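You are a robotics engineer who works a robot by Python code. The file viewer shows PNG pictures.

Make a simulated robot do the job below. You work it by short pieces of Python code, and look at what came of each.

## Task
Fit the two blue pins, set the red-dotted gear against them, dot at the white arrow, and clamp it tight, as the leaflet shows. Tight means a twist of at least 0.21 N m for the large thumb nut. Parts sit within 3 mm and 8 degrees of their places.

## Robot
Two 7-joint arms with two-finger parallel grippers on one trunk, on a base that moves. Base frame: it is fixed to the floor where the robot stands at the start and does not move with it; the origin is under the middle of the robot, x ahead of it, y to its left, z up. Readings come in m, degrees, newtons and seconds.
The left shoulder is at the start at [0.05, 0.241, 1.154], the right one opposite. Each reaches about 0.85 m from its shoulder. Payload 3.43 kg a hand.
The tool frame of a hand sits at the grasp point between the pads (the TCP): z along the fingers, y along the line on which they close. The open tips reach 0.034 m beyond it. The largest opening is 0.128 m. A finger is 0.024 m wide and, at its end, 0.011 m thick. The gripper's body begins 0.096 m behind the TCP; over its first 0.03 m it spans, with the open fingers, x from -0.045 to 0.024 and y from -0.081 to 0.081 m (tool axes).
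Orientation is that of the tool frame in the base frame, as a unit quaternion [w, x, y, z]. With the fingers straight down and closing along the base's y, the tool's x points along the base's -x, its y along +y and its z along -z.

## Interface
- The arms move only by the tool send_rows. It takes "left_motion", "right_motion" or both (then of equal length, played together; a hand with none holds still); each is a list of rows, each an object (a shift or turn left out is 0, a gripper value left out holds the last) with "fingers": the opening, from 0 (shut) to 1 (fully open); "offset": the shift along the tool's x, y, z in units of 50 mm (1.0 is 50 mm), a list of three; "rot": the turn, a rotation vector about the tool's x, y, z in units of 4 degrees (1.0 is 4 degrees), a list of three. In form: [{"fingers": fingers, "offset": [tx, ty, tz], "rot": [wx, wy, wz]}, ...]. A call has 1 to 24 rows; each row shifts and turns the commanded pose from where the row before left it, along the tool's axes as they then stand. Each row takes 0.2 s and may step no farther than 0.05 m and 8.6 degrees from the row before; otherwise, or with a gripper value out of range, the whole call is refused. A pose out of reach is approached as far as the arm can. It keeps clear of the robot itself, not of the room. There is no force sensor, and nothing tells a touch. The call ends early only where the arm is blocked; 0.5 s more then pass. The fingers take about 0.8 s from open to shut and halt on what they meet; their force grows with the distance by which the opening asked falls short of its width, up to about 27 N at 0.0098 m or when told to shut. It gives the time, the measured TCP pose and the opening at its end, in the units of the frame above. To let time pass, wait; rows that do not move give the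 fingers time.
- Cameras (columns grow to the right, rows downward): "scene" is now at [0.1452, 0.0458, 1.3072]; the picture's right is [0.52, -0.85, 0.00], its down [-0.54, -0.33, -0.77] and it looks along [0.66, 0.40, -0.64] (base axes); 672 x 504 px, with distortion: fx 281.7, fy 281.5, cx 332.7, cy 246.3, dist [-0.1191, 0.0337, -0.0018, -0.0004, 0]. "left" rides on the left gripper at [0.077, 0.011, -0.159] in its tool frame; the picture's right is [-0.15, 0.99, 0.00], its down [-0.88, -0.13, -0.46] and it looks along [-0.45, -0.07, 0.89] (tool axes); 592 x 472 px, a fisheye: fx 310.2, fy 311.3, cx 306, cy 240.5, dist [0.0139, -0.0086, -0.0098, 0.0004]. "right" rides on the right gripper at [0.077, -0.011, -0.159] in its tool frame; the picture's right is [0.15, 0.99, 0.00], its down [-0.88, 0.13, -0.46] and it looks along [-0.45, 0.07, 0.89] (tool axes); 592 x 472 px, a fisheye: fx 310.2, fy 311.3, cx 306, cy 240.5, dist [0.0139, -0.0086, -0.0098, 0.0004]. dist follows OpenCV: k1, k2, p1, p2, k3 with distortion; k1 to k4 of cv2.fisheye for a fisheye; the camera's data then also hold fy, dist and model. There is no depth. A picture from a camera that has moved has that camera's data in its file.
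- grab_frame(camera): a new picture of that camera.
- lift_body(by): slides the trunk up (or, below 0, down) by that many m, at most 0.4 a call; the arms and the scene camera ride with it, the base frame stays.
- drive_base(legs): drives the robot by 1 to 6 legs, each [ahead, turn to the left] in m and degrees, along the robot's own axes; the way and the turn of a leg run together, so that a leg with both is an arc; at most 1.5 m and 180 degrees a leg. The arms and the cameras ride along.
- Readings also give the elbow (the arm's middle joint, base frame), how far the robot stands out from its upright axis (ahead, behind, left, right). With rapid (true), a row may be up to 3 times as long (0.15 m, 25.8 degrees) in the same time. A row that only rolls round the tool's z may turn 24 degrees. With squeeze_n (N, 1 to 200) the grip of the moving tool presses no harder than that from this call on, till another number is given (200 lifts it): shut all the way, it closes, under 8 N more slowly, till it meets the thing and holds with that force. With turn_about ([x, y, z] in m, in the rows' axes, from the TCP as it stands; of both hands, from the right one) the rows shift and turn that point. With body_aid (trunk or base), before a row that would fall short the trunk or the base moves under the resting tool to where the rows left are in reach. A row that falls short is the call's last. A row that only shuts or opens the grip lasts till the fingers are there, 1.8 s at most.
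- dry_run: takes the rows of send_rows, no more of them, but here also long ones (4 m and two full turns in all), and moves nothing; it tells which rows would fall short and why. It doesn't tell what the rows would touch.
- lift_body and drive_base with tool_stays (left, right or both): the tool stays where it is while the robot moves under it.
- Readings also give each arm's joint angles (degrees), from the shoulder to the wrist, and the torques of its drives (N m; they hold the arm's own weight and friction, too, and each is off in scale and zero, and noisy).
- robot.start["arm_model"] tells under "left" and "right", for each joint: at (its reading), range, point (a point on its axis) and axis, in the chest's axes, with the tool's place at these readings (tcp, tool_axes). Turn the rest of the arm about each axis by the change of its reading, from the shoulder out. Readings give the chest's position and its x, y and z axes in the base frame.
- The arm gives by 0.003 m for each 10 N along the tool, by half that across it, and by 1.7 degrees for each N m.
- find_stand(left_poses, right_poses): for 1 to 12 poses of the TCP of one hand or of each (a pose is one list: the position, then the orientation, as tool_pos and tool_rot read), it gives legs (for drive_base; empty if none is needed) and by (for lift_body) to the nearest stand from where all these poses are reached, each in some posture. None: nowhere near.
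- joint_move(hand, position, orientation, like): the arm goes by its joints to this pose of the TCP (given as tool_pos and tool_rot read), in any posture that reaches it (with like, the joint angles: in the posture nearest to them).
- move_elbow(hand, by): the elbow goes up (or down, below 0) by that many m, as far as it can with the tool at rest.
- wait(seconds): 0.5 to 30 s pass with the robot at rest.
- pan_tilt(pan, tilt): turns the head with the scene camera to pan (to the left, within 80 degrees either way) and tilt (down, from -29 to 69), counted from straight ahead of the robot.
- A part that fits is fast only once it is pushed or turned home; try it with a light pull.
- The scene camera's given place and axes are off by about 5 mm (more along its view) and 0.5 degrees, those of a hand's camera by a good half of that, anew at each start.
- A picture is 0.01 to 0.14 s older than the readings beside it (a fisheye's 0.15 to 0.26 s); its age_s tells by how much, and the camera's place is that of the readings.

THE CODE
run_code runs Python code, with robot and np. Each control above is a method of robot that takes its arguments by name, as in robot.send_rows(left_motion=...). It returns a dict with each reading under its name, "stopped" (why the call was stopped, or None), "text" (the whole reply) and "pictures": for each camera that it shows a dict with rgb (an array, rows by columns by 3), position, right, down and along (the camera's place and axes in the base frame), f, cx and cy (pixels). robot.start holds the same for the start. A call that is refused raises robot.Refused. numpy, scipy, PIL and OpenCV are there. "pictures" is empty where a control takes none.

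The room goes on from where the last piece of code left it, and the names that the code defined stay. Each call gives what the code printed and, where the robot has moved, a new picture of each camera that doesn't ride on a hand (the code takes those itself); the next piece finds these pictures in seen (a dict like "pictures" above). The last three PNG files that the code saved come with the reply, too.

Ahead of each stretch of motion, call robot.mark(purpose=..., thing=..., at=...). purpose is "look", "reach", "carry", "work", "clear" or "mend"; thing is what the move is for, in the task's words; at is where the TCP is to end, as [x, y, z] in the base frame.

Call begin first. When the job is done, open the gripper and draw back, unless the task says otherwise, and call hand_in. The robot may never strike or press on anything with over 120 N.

Request:
begin()

```text
The code runs in /workdir/runs/start0.
time: 0.0
left_tool_pos: [0.4463, 0.3886, 1.1448]
left_tool_rot: [0.0, 0.0, 1.0, -0.001]
left_gripper_width: 0.128
left_joint angles: [-25.6, 132.0, 34.9, 83.9, 126.8, -95.3, 17.7]
left_joint torques: [5.95, 6.74, 6.78, -3.26, -0.12, 0.02, -0.01]
left_elbow: [0.1568, 0.464, 1.34]
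right_tool_pos: [0.2972, -0.3726, 1.1138]
right_tool_rot: [0.0, 0.0, 1.0, 0.0]
right_gripper_width: 0.1282
right_joint angles: [14.7, 122.8, 7.1, 119.5, -50.9, 92.9, -151.7]
right_joint torques: [4.48, 11.56, 4.77, -4.66, 0.06, 0.05, 0.08]
right_elbow: [0.024, -0.4985, 1.3248]
trunk travel left (down, up): [-0.325, 0.076]
robot x, y, heading: [-0.0018, -0.0037, -0.0]
stands out: [0.492, 0.28, 0.534, 0.574]
chest position: [-0.0002, 0.0006, 1.1542]
chest axes: [[1.0, 0.0, 0.0], [0.0, 1.0, 0.0], [0.0, 0.0, 1.0]]
head pan, tilt: [31.3, 39.6]
at 0 s; pictures: scene
```

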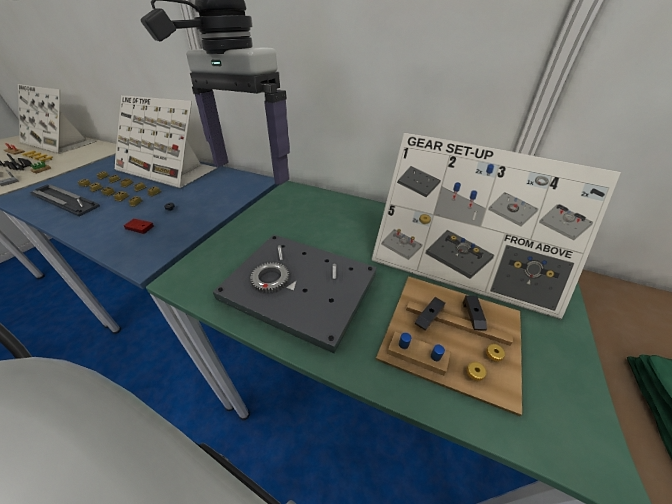

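```python
from PIL import Image
import cv2
print(robot.start.keys())
p=robot.start['pictures']['scene']
print({k:v for k,v in p.items() if k!='rgb'})
im=Image.fromarray(p['rgb'])
im.crop((360,120,640,330)).resize((1400,1050),Image.LANCZOS).save('a.png')
for c in ['left','right']:
    r=robot.grab_frame(camera=c)
    q=r['pictures'][c]
    print({k:v for k,v in q.items() if k!='rgb'})
    Image.fromarray(q['rgb']).save(c+'.png')
print(robot.start['arm_model'])
```

```text
dict_keys(['stopped', 'text', 'time', 'left_tool_pos', 'left_tool_rot', 'left_gripper_width', 'left_joint angles', 'left_joint torques', 'left_elbow', 'right_tool_pos', 'right_tool_rot', 'right_gripper_width', 'right_joint angles', 'right_joint torques', 'right_elbow', 'trunk travel left (down, up)', 'robot x, y, heading', 'stands out', 'chest position', 'chest axes', 'head pan, tilt', 'pictures', 'arm_model'])
{'position': array([0.1452, 0.0458, 1.3072]), 'right': array([ 0.5196, -0.8544,  0.    ]), 'down': array([-0.5441, -0.3309, -0.771 ]), 'along': array([ 0.6588,  0.4006, -0.6368]), 'f': 281.7, 'cx': 332.7, 'cy': 246.3, 'fy': 281.5, 'dist': array([-0.1191,  0.0337, -0.0018, -0.0004,  0.    ]), 'model': 'radial', 'age_s': 0.025}
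{'position': array([0.3689, 0.3997, 1.3039]), 'right': array([1.445e-01, 9.896e-01, 1.000e-04]), 'down': array([ 0.8805, -0.1286,  0.4562]), 'along': array([ 0.4515, -0.0658, -0.8899]), 'f': 310.2, 'cx': 306.0, 'cy': 240.5, 'fy': 311.3, 'dist': array([ 0.0139, -0.0086, -0.0098,  0.0004]), 'model': 'fisheye', 'age_s': 0.24}
{'position': array([ 0.2188, -0.3846,  1.2747]), 'right': array([-1.467e-01,  9.892e-01, -3.000e-04]), 'down': array([0.8801, 0.1307, 0.4565]), 'along': array([ 0.4516,  0.0667, -0.8897]), 'f': 310.2, 'cx': 306.0, 'cy': 240.5, 'fy': 311.3, 'dist': array([ 0.0139, -0.0086, -0.0098,  0.0004]), 'model': 'fisheye', 'age_s': 0.232}
{'left': {'at': [-25.64, 131.97, 34.93, 83.91, 126.81, -95.33, 17.66], 'range': [[-66.0, 170.0], [-23.0, 147.0], [-147.0, 147.0], [2.0, 144.0], [-164.0, 164.0], [-115.0, 115.0], [-172.0, 172.0]], 'point': [[0.05, 0.1768, 0.0], [0.05, 0.2412, 0.0], [0.0769, 0.3103, 0.0561], [0.1582, 0.464, 0.1875], [0.253, 0.4506, 0.2083], [0.4466, 0.389, 0.2273], [0.4466, 0.389, 0.1723]], 'axis': [[0.0, -1.0, 0.0], [0.9016, 0.0, -0.4326], [-0.2894, -0.7434, -0.603], [0.2525, 0.5483, -0.7972], [-0.9488, 0.3019, -0.0928], [-0.3032, -0.9529, 0.0002], [0.0001, 0.0001, 1.0]], 'slides': [False, False, False, False, False, False, False], 'tcp': [0.4466, 0.389, -0.0087], 'tool_axes': [[-1.0, -0.0002, 0.0001], [-0.0002, 1.0, -0.0001], [-0.0001, -0.0001, -1.0]]}, 'right': {'at': [14.75, 122.78, 7.15, 119.51, -50.9, 92.86, -151.72], 'range': [[-66.0, 170.0], [-23.0, 147.0], [-147.0, 147.0], [2.0, 144.0], [-164.0, 164.0], [-115.0, 115.0], [-172.0, 172.0]], 'point': [[0.05, -0.1767, 0.0], [0.05, -0.2411, 0.0], [0.0372, -0.3193, 0.0487], [0.0259, -0.5004, 0.1694], [0.1172, -0.469, 0.1868], [0.2967, -0.3726, 0.197], [0.2967, -0.3726, 0.142]], 'axis': [[0.0, -1.0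, 0.0], [-0.9671, 0.0, -0.2545], [-0.1378, -0.8408, 0.5235], [-0.3327, 0.5372, 0.7751], [0.8798, 0.4728, 0.05], [-0.4734, 0.8809, 0.0], [0.0001, 0.0001, -1.0]], 'slides': [False, False, False, False, False, False, False], 'tcp': [0.2967, -0.3726, -0.039], 'tool_axes': [[-1.0, 0.0004, -0.0001], [0.0004, 1.0, 0.0001], [0.0001, 0.0001, -1.0]]}}
at 0 s; pictures: a.png, left.png, right.png
```

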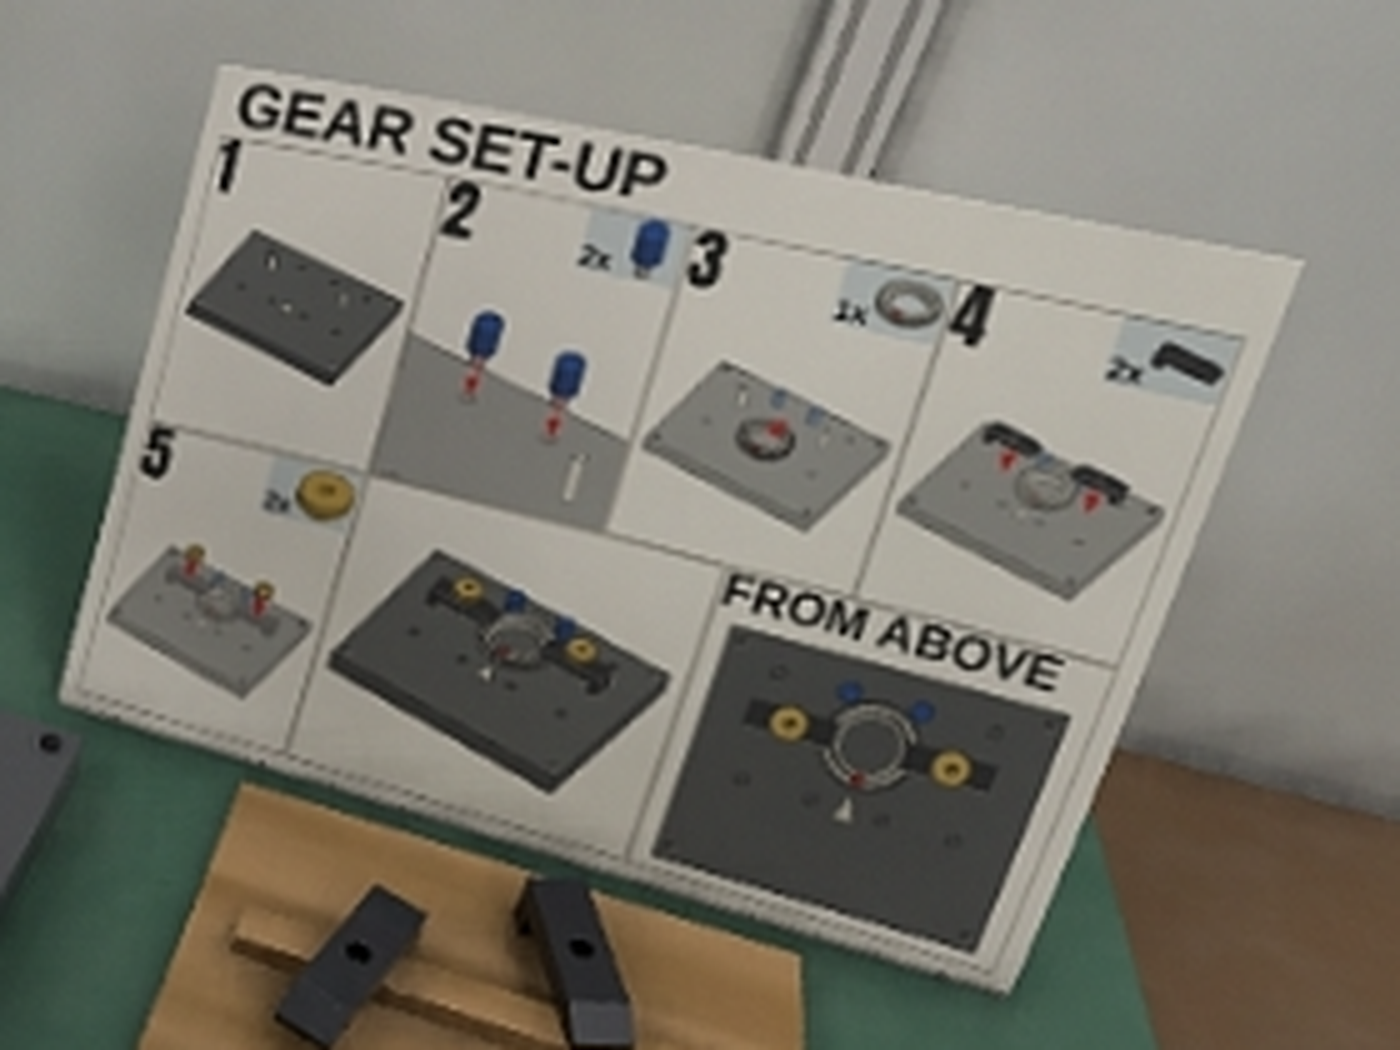

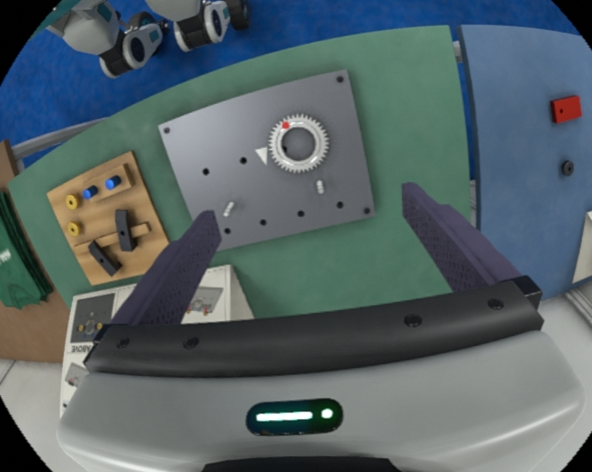

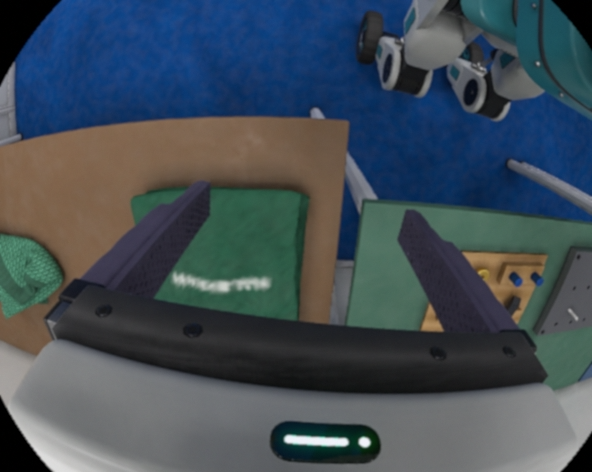

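```python
from scipy.spatial.transform import Rotation as Rot
from scipy.optimize import least_squares
def camR(p): 
    M=np.array([p['right'],p['down'],p['along']],float)
    u,s,vt=np.linalg.svd(M); return u@vt
def Kof(p): return np.array([[p['f'],0,p['cx']],[0,p['fy'],p['cy']],[0,0,1.]])
def proj(p,X):
    X=np.asarray(X,float); sh=X.shape[:-1]
    Xc=(X.reshape(-1,3)-p['position'])@camR(p).T
    d=p['dist']
    if p['model']=='fisheye':
        r=np.hypot(Xc[:,0],Xc[:,1]); th=np.arctan2(r,Xc[:,2])
        td=th*(1+d[0]*th**2+d[1]*th**4+d[2]*th**6+d[3]*th**8)
        s=td/np.maximum(r,1e-12); x=Xc[:,0]*s; y=Xc[:,1]*s
    else:
        a=Xc[:,0]/Xc[:,2]; b=Xc[:,1]/Xc[:,2]; r2=a*a+b*b
        k=1+d[0]*r2+d[1]*r2**2+d[4]*r2**3
        x=a*k+2*d[2]*a*b+d[3]*(r2+2*a*a); y=b*k+d[2]*(r2+2*b*b)+2*d[3]*a*b
    return np.stack([x*p['f']+p['cx'],y*p['fy']+p['cy']],-1).reshape(sh+(2,))
def ray(p,uv):
    pts=np.array(uv,float).reshape(-1,1,2)
    if p['model']=='fisheye': n=cv2.fisheye.undistortPoints(pts,Kof(p),np.array(p['dist']))
    else: n=cv2.undistortPointsIter(pts,Kof(p),np.array(p['dist']),None,None,(3,100,1e-9))
    n=n.reshape(-1,2); v=np.c_[n,np.ones(len(n))]@camR(p)
    v/=np.linalg.norm(v,axis=1)[:,None]
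    return v if np.ndim(uv)>1 else v[0]
def onz(p,uv,z):
    v=ray(p,uv); t=(z-p['position'][2])/v[...,2]
    return p['position']+v*np.asarray(t)[...,None]
def tri(obs):
    A=np.zeros((3,3));b=np.zeros(3)
    for p,uv in obs:
        v=ray(p,uv);M=np.eye(3)-np.outer(v,v);A+=M;b+=M@p['position']
    X=np.linalg.solve(A,b)
    return X,[np.round(proj(p,X)-uv,1) for p,uv in obs]
def zoom(p,box,s,name=None,grid=True,pts=None,gamma=1.0):
    x0,y0,x1,y1=box
    a=p['rgb'][y0:y1,x0:x1]
    if gamma!=1: a=(255*(a/255.)**gamma).astype(np.uint8)
    a=cv2.resize(np.ascontiguousarray(a),None,fx=s,fy=s,interpolation=cv2.INTER_CUBIC)
    if grid:
        st=10 if s>=6 else 20
        for u in range((x0//st+1)*st,x1,st):
            X=int((u-x0+.5)*s); cv2.line(a,(X,0),(X,8),(255,255,0),1); cv2.putText(a,str(u),(X-12,20),0,.4,(255,255,0),1)
        for v in range((y0//st+1)*st,y1,st):
            Y=int((v-y0+.5)*s); cv2.line(a,(0,Y),(8,Y),(255,255,0),1); cv2.putText(a,str(v),(10,Y+4),0,.4,(255,255,0),1)
    if pts is not None:
        for u,v in np.reshape(pts,(-1,2)):
            cv2.circle(a,(int((u-x0+.5)*s),int((v-y0+.5)*s)),2,(255,0,255),-1)
    if name: Image.fromarray(a).save(name)
    return a
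def ortho(p,c,z,half,res=0.00025,name=None,gamma=1.0,step=0.01):
    # top view: up = +x, left = +y
    hx,hy=(half,half) if np.isscalar(half) else half
    xs=c[0]+hx-np.arange(int(2*hx/res))*res; ys=c[1]+hy-np.arange(int(2*hy/res))*res
    X,Y=np.meshgrid(xs,ys,indexing='ij')
    uv=proj(p,np.stack([X,Y,np.full_like(X,z)],-1)).astype(np.float32)
    a=cv2.remap(p['rgb'],uv[...,0],uv[...,1],cv2.INTER_CUBIC)
    if gamma!=1: a=(255*(a/255.)**gamma).astype(np.uint8)
    if step:
      for x in np.arange(np.ceil(xs[-1]/step)*step,xs[0],step):
        r=int(round((xs[0]-x)/res)); cv2.line(a,(0,r),(8,r),(255,255,0),1); cv2.putText(a,'%d'%round(x*1000),(10,r+4),0,.4,(255,255,0),1)
      for y in np.arange(np.ceil(ys[-1]/step)*step,ys[0],step):
        r=int(round((ys[0]-y)/res)); cv2.line(a,(r,0),(r,8),(255,255,0),1); cv2.putText(a,'%d'%round(y*1000),(r-12,20),0,.4,(255,255,0),1)
    if name: Image.fromarray(a).save(name)
    return a
S0=robot.start['pictures']['scene']
L0=robot.grab_frame(camera='left')['pictures']['left']
R0=robot.grab_frame(camera='right')['pictures']['right']
zoom(S0,(205,225,385,360),7,'a.png');zoom(S0,(370,270,530,420),7,'b.png');zoom(L0,(150,60,385,260),5,'c.png');
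```

```text
at 0 s; pictures: a.png, b.png, c.png
```

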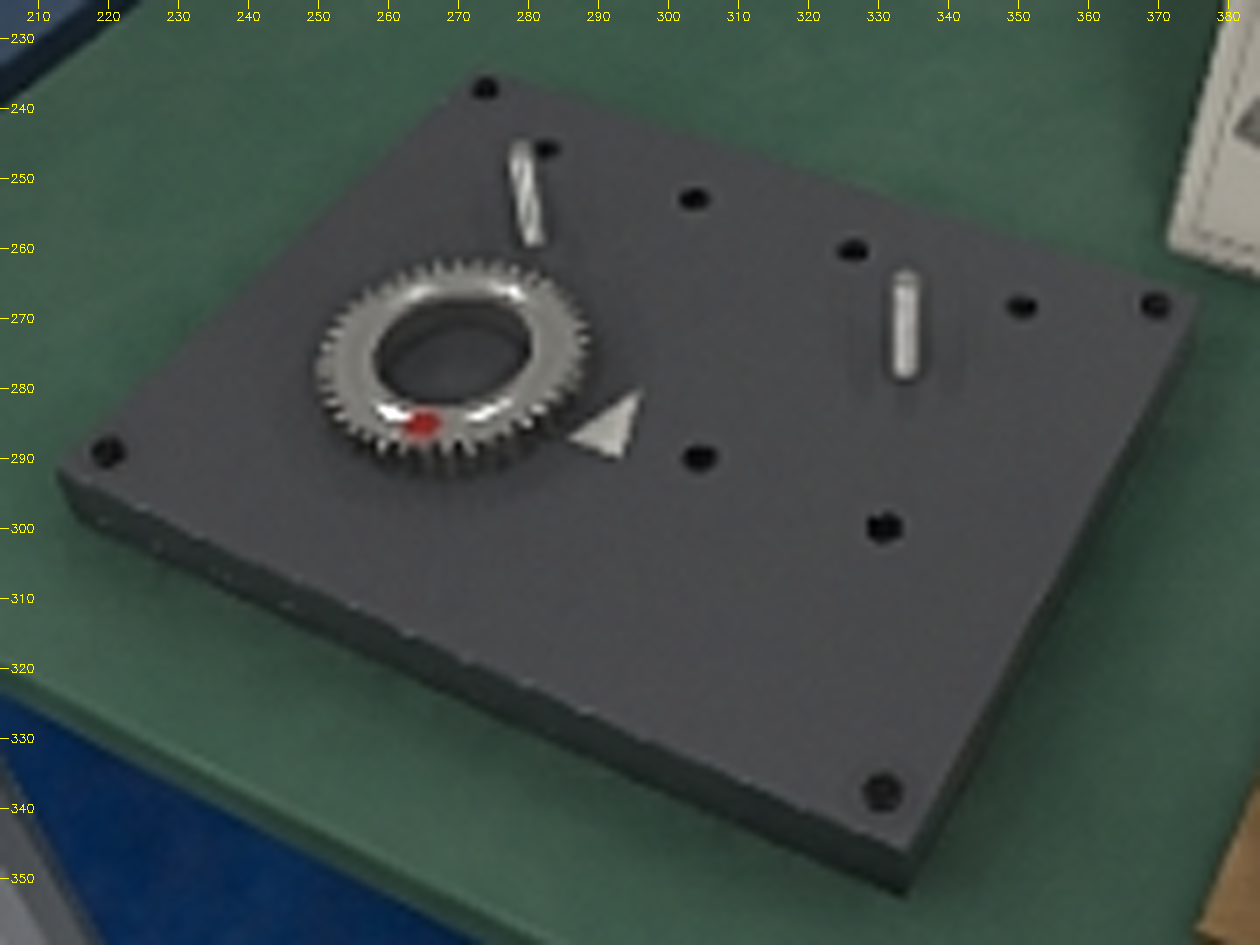

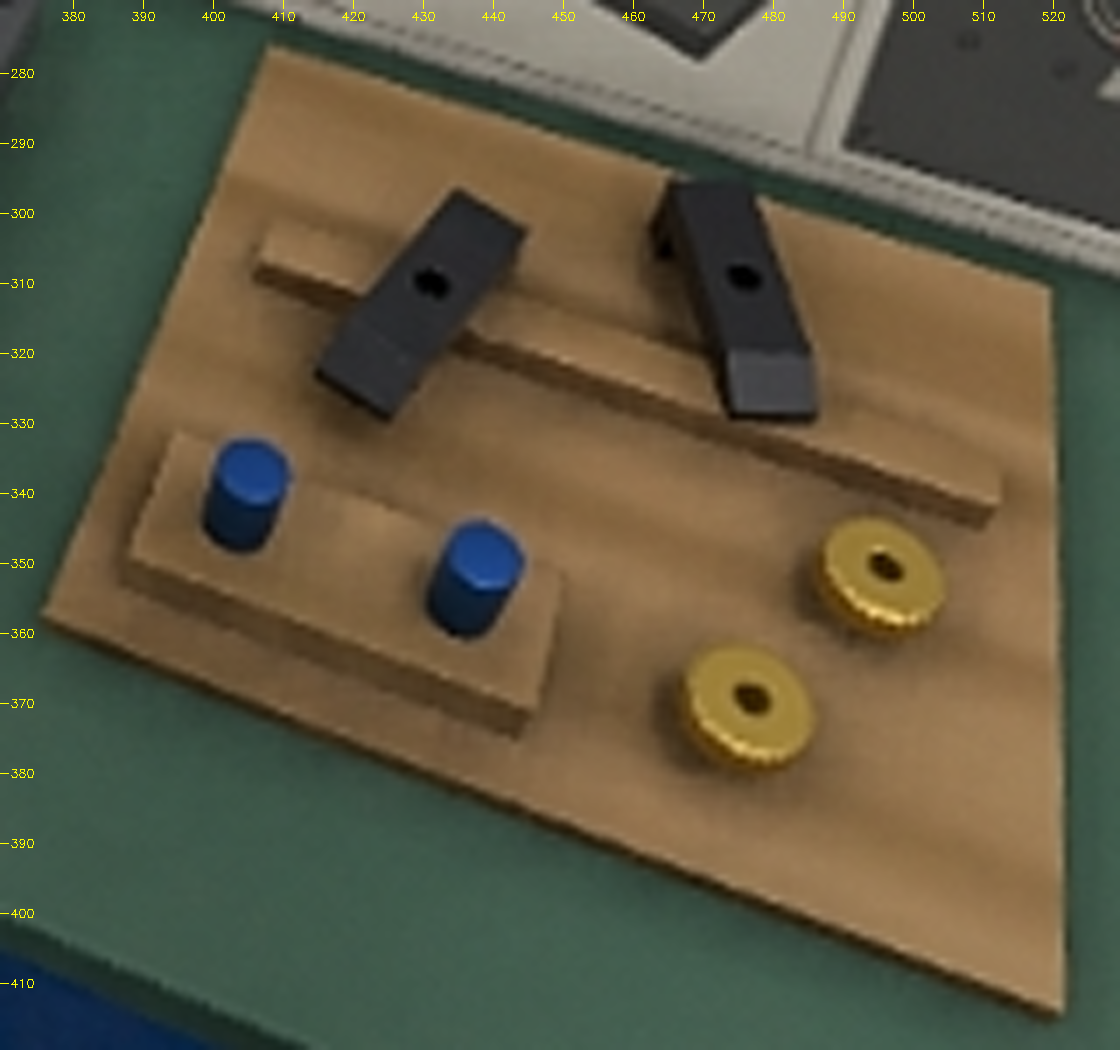

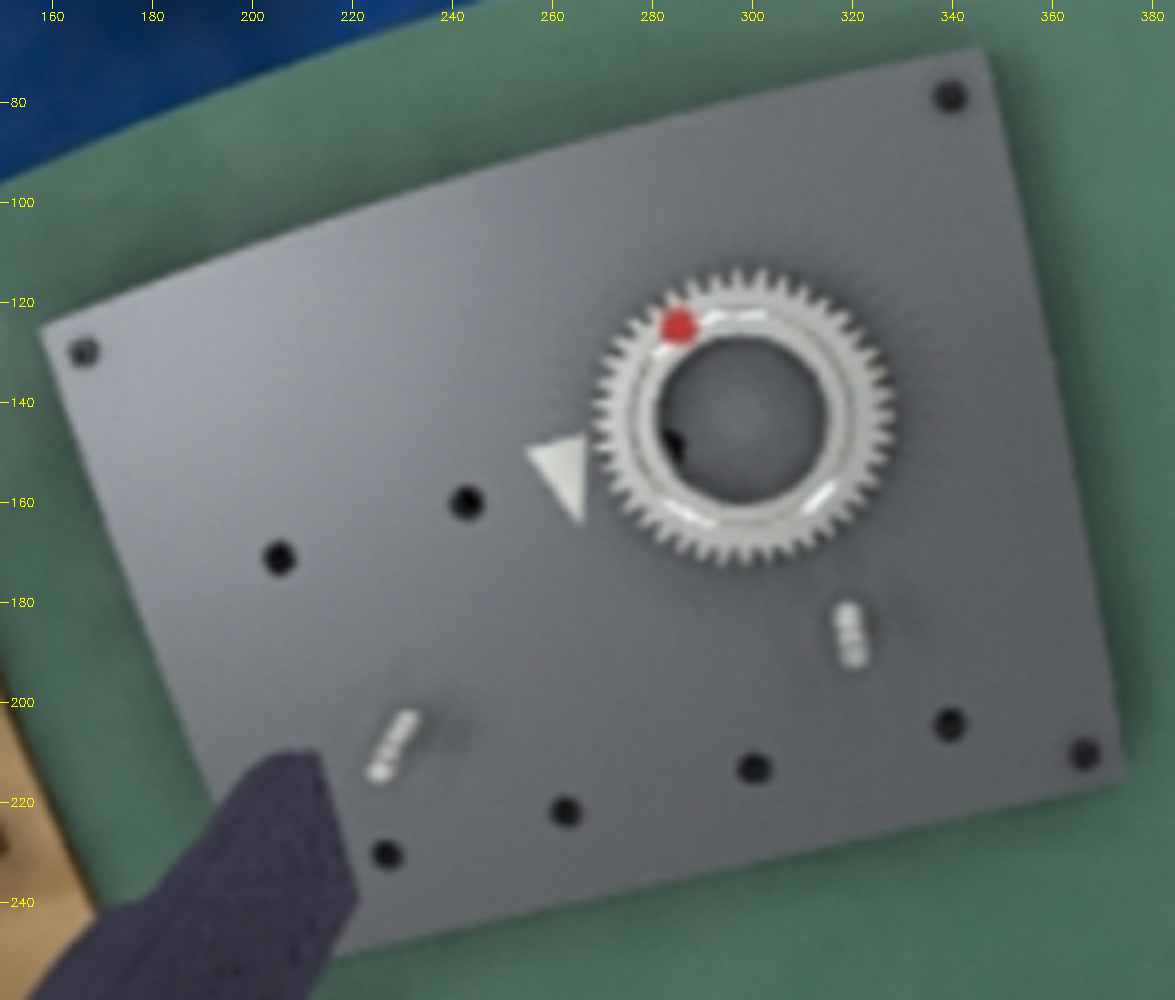

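```python
def blob(p,uv,r=5,dark=True,ch=None):
    u0,v0=uv
    for _ in range(3):
        x0,y0=int(round(u0))-r,int(round(v0))-r
        g=p['rgb'][y0:y0+2*r+1,x0:x0+2*r+1].astype(float).mean(2)
        bg=np.median(np.r_[g[0],g[-1],g[:,0],g[:,-1]])
        d=(bg-g) if dark else (g-bg)
        w=np.clip(d-0.35*d.max(),0,0.35*d.max())
        Y,X=np.mgrid[y0:y0+2*r+1,x0:x0+2*r+1]
        u0,v0=(w*X).sum()/w.sum(),(w*Y).sum()/w.sum()
    return np.array([u0,v0])
pairs={'cNL':((220,289),(339.5,79)),'cNR':((330.5,337.5),(166.5,130)),'cFL':((274,237),(366.5,210)),
'h1':((282.5,246),(339.5,204)),'h2':((303.7,253),(300.5,213)),'h3':((326.3,260.3),(262.7,222)),'h4':((350.5,268.3),(227,230.5)),
'n3':((304.5,290),(243,160)),'n4':((330.8,300),(205.5,171))}
for k,(a,b) in pairs.items():
    a2=blob(S0,a,3) if k not in('h1','cFL') else np.array(a); b2=blob(L0,b,5)
    X,e=tri([(S0,a2),(L0,b2)]); print(k,np.round(X,4),e)
for k,(a,b) in {'sLtop':((279,245.5),(320.3,190.5)),'sLbot':((281,258.5),(319,182)),'sRtop':((334,264.3),(225.3,213.5)),'sRbot':((333.8,277.5),(231,203.5)),'dot':((264.8,285.3),(285.3,125)),'gear':((269.3,275.5),(298.3,143))}.items():
    X,e=tri([(S0,a),(L0,b)]); print(k,np.round(X,4),e)
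zoom(L0,(35,140,185,295),7,'a.png');zoom(R0,(410,235,592,345),7,'b.png')
zoom(S0,(420,215,590,320),8,'c.png');
```

```text
cNL [0.3548 0.4479 0.8701] [array([ 0.6, -0.2]), array([ 0.4, -0.9])]
cNR [0.3797 0.1917 0.8692] [array([ 0.4, -0.3]), array([ 0.2, -0.6])]
cFL [0.5504 0.4661 0.8719] [array([ 0.2, -0.1]), array([ 0.2, -0.4])]
h1 [0.5359 0.4265 0.8697] [array([ 0.3, -0.2]), array([ 0.3, -0.6])]
h2 [0.5415 0.3665 0.87  ] [array([ 0.4, -0.2]), array([ 0.2, -0.6])]
h3 [0.5475 0.3067 0.8698] [array([ 0.2, -0.1]), array([ 0.1, -0.3])]
h4 [0.5533 0.2468 0.8691] [array([ 0.2, -0.2]), array([ 0.1, -0.4])]
n3 [0.4479 0.2973 0.869 ] [array([ 0.4, -0.2]), array([ 0.2, -0.6])]
n4 [0.454  0.2371 0.8686] [array([ 0.3, -0.2]), array([ 0.2, -0.4])]
sLtop [0.4978 0.4004 0.9088] [array([ 0.2, -0.1]), array([ 0.1, -0.3])]
sLbot [0.4974 0.4002 0.87  ] [array([ 0.2, -0.1]), array([ 0.1, -0.3])]
sRtop [0.511  0.2645 0.9073] [array([ 0.2, -0.2]), array([ 0.2, -0.4])]
sRbot [0.5102 0.2643 0.8689] [array([ 0.3, -0.2]), array([ 0.2, -0.4])]
dot [0.4071 0.3667 0.8814] [array([ 0.5, -0.2]), array([ 0.3, -0.8])]
gear [0.435  0.3798 0.8787] [array([ 0.3, -0.2]), array([ 0.2, -0.5])]
at 0 s; pictures: a.png, b.png, c.png
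```

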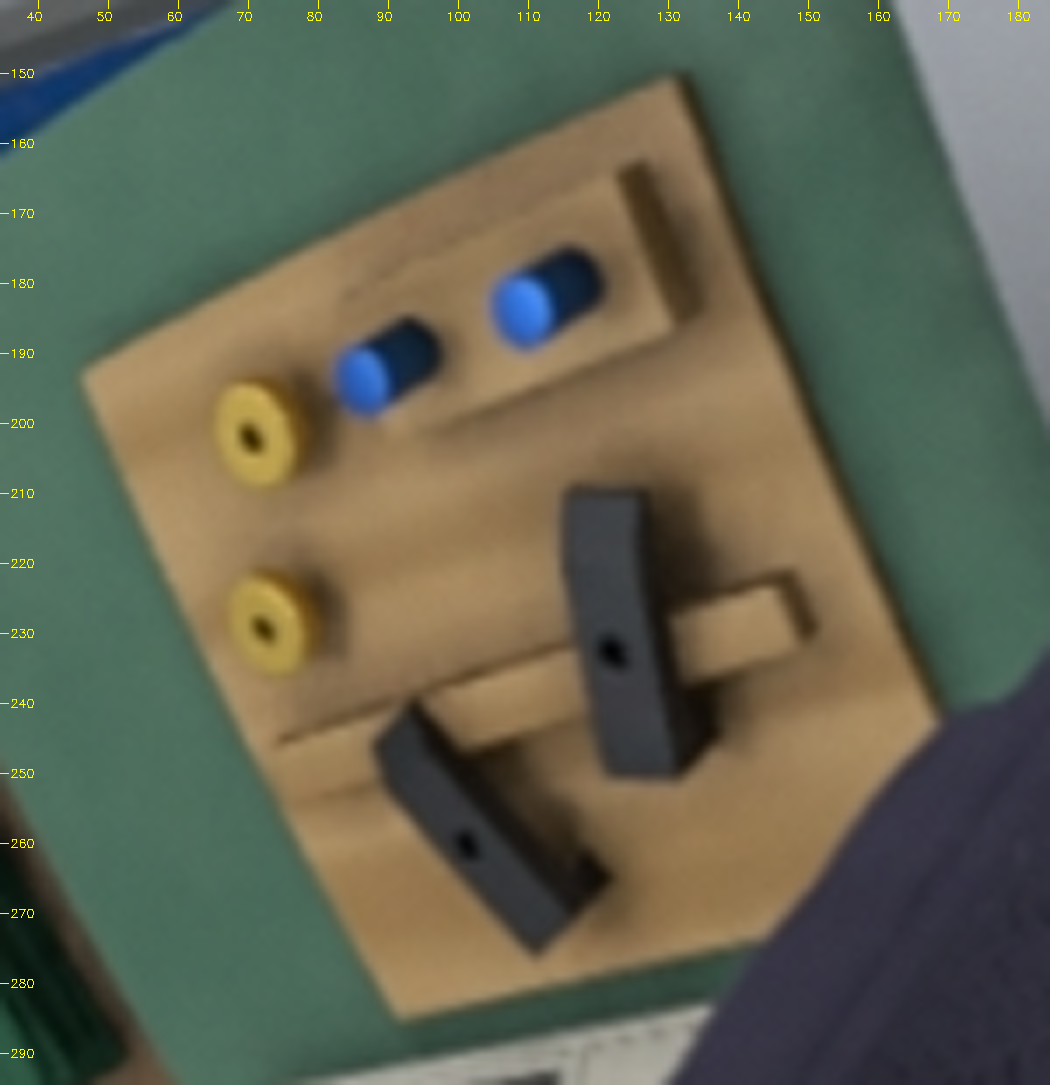

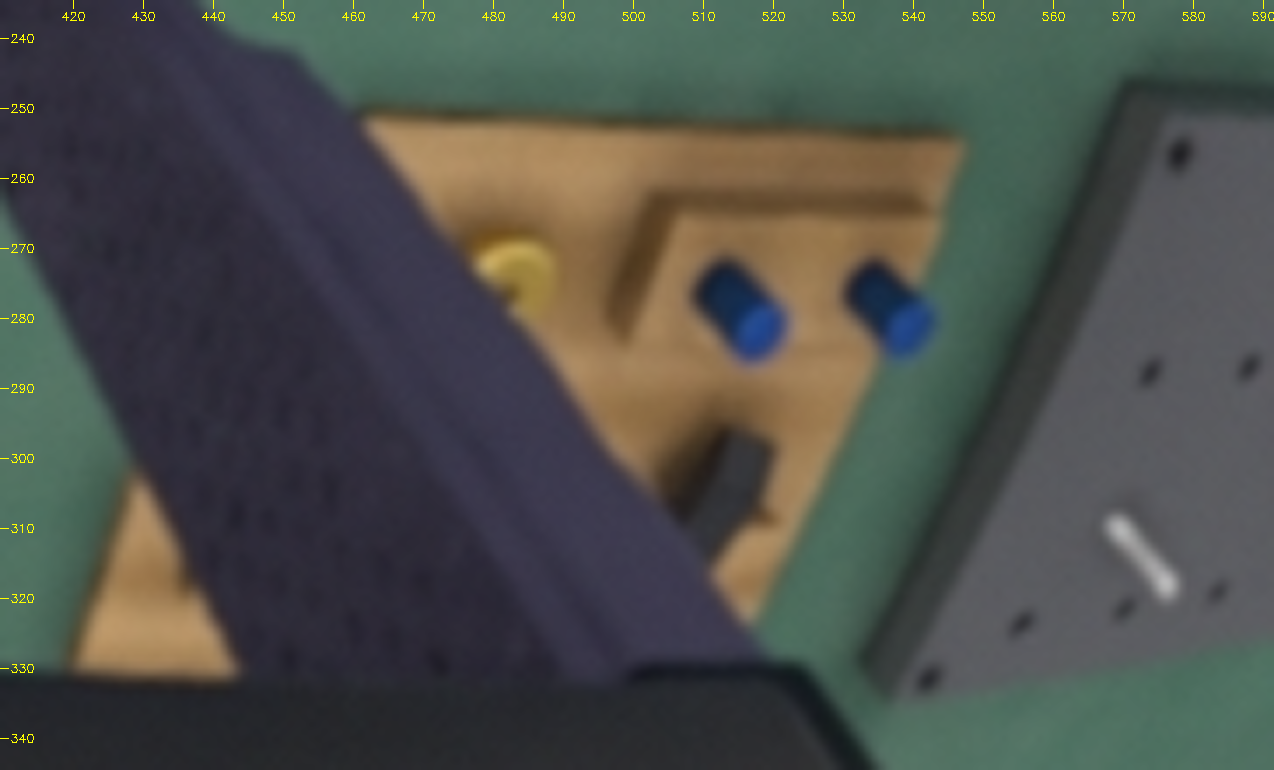

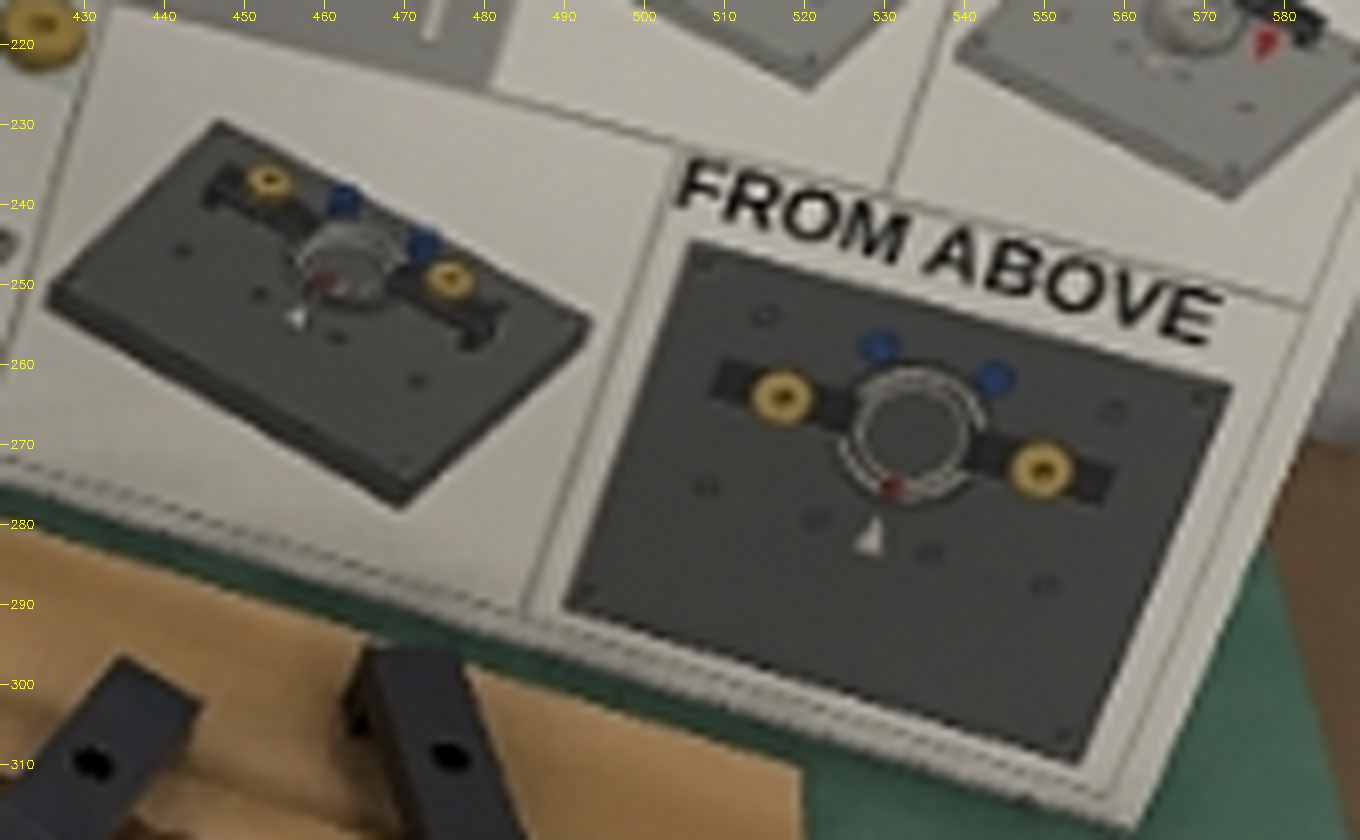

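```python
T={'pinA':((405.5,337),(109.3,184),(538.7,281)),'pinB':((438.8,349),(86.5,194),(517.7,281.7)),
'nutA':((477,369.3),(70.6,202.2),None),'nutB':((496,350.6),(72.3,229.3),None),
'clA':((431.2,310.1),(122,232.7),None),'clB':((475.8,309.3),(101.4,260.3),None),
'clA_h1':((435,296.5),(131.5,251),None),'clA_h2':((444.7,302.5),(121,250.3),None),'clA_n1':((414.5,322.5),(126,209.3),None),'clA_n2':((425,329),(115.3,209.3),None),
'clB_h1':((465,295.7),(116.5,270),None),'clB_h2':((477,295.5),(111.3,276.3),None),'clB_n1':((474,329),(93.5,240),None),'clB_n2':((486.5,328.7),(88,246),None),
'board_NL':((375.7,357),(131,150.3),(547.5,254.3)),'board_NR':((521.7,414),(46,193.3),None),'board_FR':((520,311),(92,285.5),None),
'block_NL':((388,349),(122.7,164.5),None),'rail_NL':((406,306),(146,223),None)}
for k,(a,b,c) in T.items():
    o=[(S0,a),(L0,b)]
    X,e=tri(o); print(k,np.round(X,4),e, None if c is None else tri(o+[(R0,c)]))
# rectify leaflet top view with homography on undistorted coordinates
def und(p,uv):
    v=ray(p,uv)@camR(p).T; return v[:,:2]/v[:,2:]
cs=np.array([(506,244.5),(573.7,262.5),(554.5,310),(489.8,290.3)])
W,H=1120,880
Hm=cv2.getPerspectiveTransform(np.float32([(0,0),(W,0),(W,H),(0,H)]),und(S0,cs).astype(np.float32))
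U,V=np.meshgrid(np.arange(W),np.arange(H))
q=np.stack([U,V,np.ones_like(U)],-1)@Hm.T; q=q/q[...,2:]
uv=proj(S0,q@camR(S0)+S0['position']).astype(np.float32)
imgs=[robot.grab_frame(camera='scene')['pictures']['scene']['rgb'].astype(float) for _ in range(8)]
avg=np.mean(imgs,0).astype(np.float32)
a=cv2.remap(avg,uv[...,0],uv[...,1],cv2.INTER_CUBIC)
Image.fromarray(np.clip(a*1.8,0,255).astype(np.uint8)).save('a.png')
Sa=dict(S0);Sa['rgb']=avg.astype(np.uint8)
zoom(Sa,(430,140,620,245),7,'b.png');
```

```text
pinA [0.4344 0.0764 0.8903] [array([ 0.3, -0.2]), array([ 0.1, -0.3])] (array([0.43099738, 0.07952634, 0.8971444 ]), [array([-1.5, -1.8]), array([-1.3, -1.4]), array([-1.5,  0.2])])
pinB [0.4401 0.0198 0.8898] [array([ 0.1, -0.1]), array([ 0. , -0.1])] (array([0.43664046, 0.0239104 , 0.89703645]), [array([-1.8, -1.8]), array([-1.4, -1. ]), array([-1.5, -0. ])])
nutA [ 0.4504 -0.0496  0.8665] [array([-0.1,  0.1]), array([-0. ,  0.1])] None
nutB [ 0.5023 -0.073   0.867 ] [array([-0.2,  0.2]), array([-0.1,  0.2])] None
clA [0.525  0.0555 0.8761] [array([ 0., -0.]), array([ 0., -0.])] None
clB [ 0.5722 -0.0217  0.8746] [array([-0.,  0.]), array([-0.,  0.])] None
clA_h1 [0.5629 0.059  0.875 ] [array([-0.2,  0.1]), array([-0.1,  0.2])] None
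clA_h2 [0.5576 0.0373 0.8755] [array([ 0.1, -0.1]), array([ 0. , -0.1])] None
clA_n1 [0.4883 0.0748 0.8668] [array([-0.,  0.]), array([-0.,  0.])] None
clA_n2 [0.4838 0.0528 0.8675] [array([ 0., -0.]), array([ 0., -0.])] None
clB_h1 [0.597  0.005  0.8745] [array([-0.1,  0.1]), array([-0.1,  0.1])] None
clB_h2 [ 0.6104 -0.017   0.8737] [array([-0.3,  0.3]), array([-0.2,  0.4])] None
clB_n1 [ 0.5327 -0.0293  0.8643] [array([ 0.1, -0.1]), array([ 0.1, -0.1])] None
clB_n2 [ 0.5427 -0.0499  0.866 ] [array([-0.2,  0.2]), array([-0.1,  0.3])] None
board_NL [0.3961 0.1101 0.8513] [array([ 0.1, -0.1]), array([ 0. , -0.1])] (array([0.39230742, 0.113179  , 0.85956832]), [array([-1.9, -1.5]), array([-1.6, -1.7]), array([-1.8,  0.7])])
board_NR [ 0.4204 -0.1326  0.8485] [array([-0.,  0.]), array([-0.,  0.])] None
board_FR [ 0.6421 -0.112   0.8471] [array([-0.1,  0.1]), array([-0. ,  0.1])] None
block_NL [0.4132 0.0961 0.8654] [array([ 0.2, -0.1]), array([ 0.1, -0.3])] None
rail_NL [0.5204 0.1032 0.8633] [array([-0.,  0.]), array([-0. ,  0.1])] None
at 0 s; pictures: a.png, b.png
```

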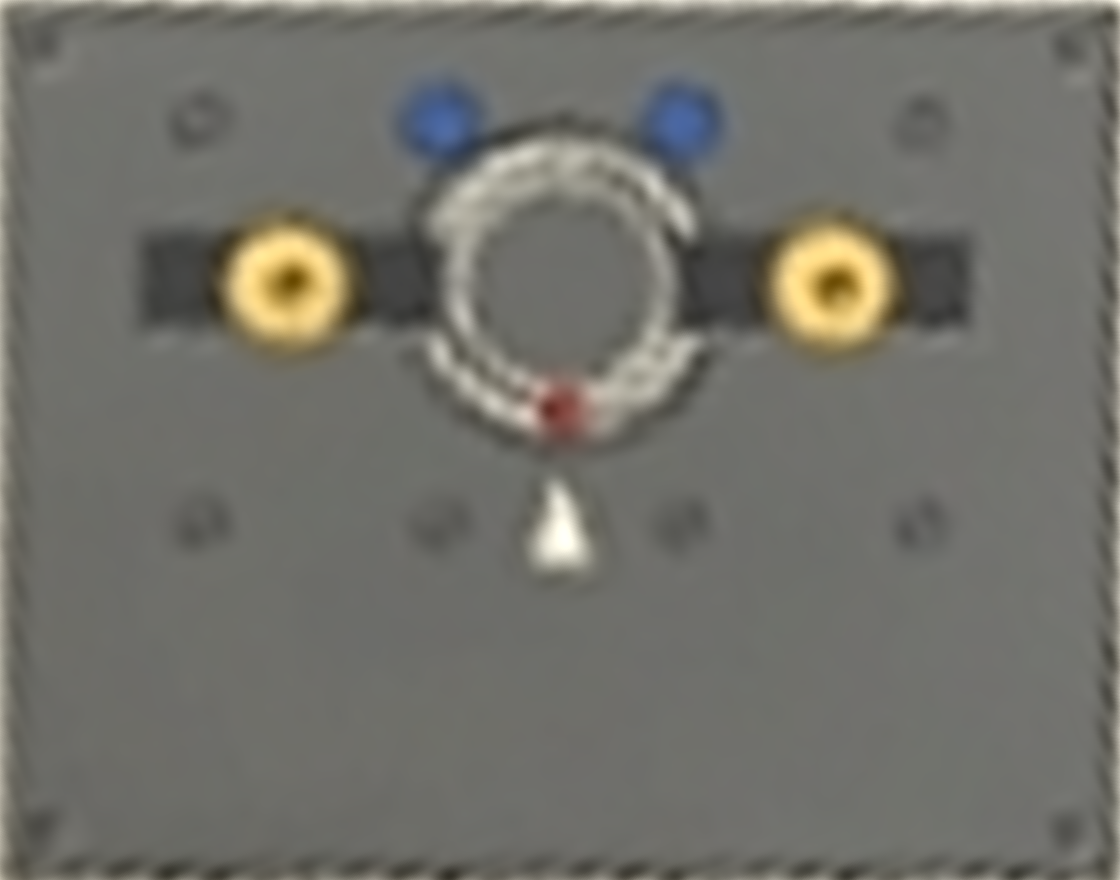

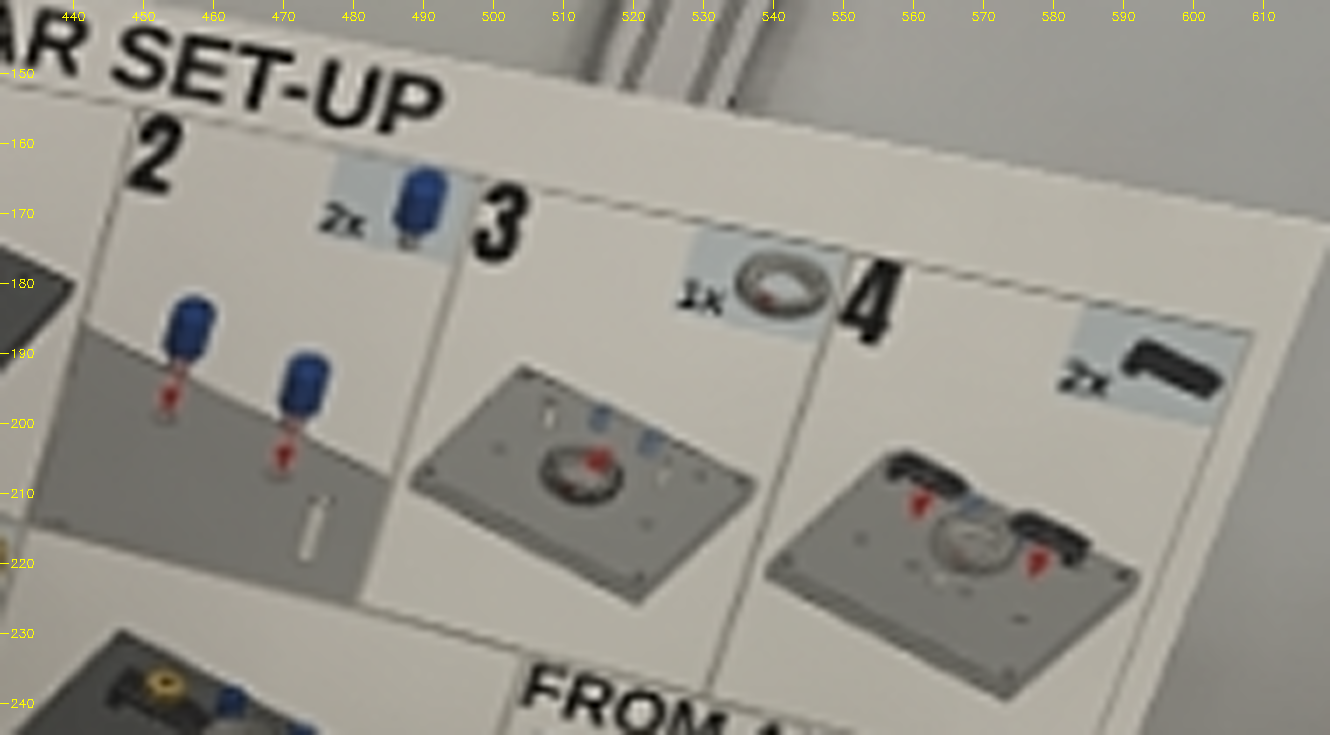

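```python
def q2R(q): return Rot.from_quat([q[1],q[2],q[3],q[0]]).as_matrix()
def R2q(R):
    q=Rot.from_matrix(R).as_quat(); return [q[3],q[0],q[1],q[2]]
r=robot.grab_frame(camera='left'); print(r['text'])
print(r.keys())
P0=np.array(robot.start['left_tool_pos']);R0t=q2R(robot.start['left_tool_rot'])
print(R0t.T@(L0['position']-P0), camR(L0)@R0t)
pts=np.array([[x,y,z] for x in(-.012,.012) for y in(-.075,-.064,.064,.075) for z in(.034,0)])
uv=proj(L0,pts@R0t.T+P0)
La=dict(L0);La['rgb']=np.mean([robot.grab_frame(camera='left')['pictures']['left']['rgb'] for _ in range(4)],0).astype(np.uint8)
zoom(La,(130,190,250,310),9,'a.png',pts=uv,gamma=.6);zoom(La,(385,165,505,285),9,'b.png',pts=uv,gamma=.6)
print(tri([(S0,(372,259)),(L0,(233,264))]),tri([(S0,(562,318)),(L0,(74,294))]))
```

```text
taken
dict_keys(['stopped', 'text', 'taken', 'pictures'])
[ 0.0774      0.01078178 -0.15912188] [[-0.14447128  0.98950678 -0.00209201]
 [-0.88051883 -0.12952269 -0.455972  ]
 [-0.45145835 -0.06403281  0.88999166]]
(array([0.63156382, 0.22992145, 0.84320589]), [array([-0.4,  0.4]), array([-0.3,  0.8])]) (array([ 0.66461739, -0.19405931,  0.84585174]), [array([-1.2,  1.1]), array([-0.5,  1.2])])
at 0 s; pictures: a.png, b.png
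```

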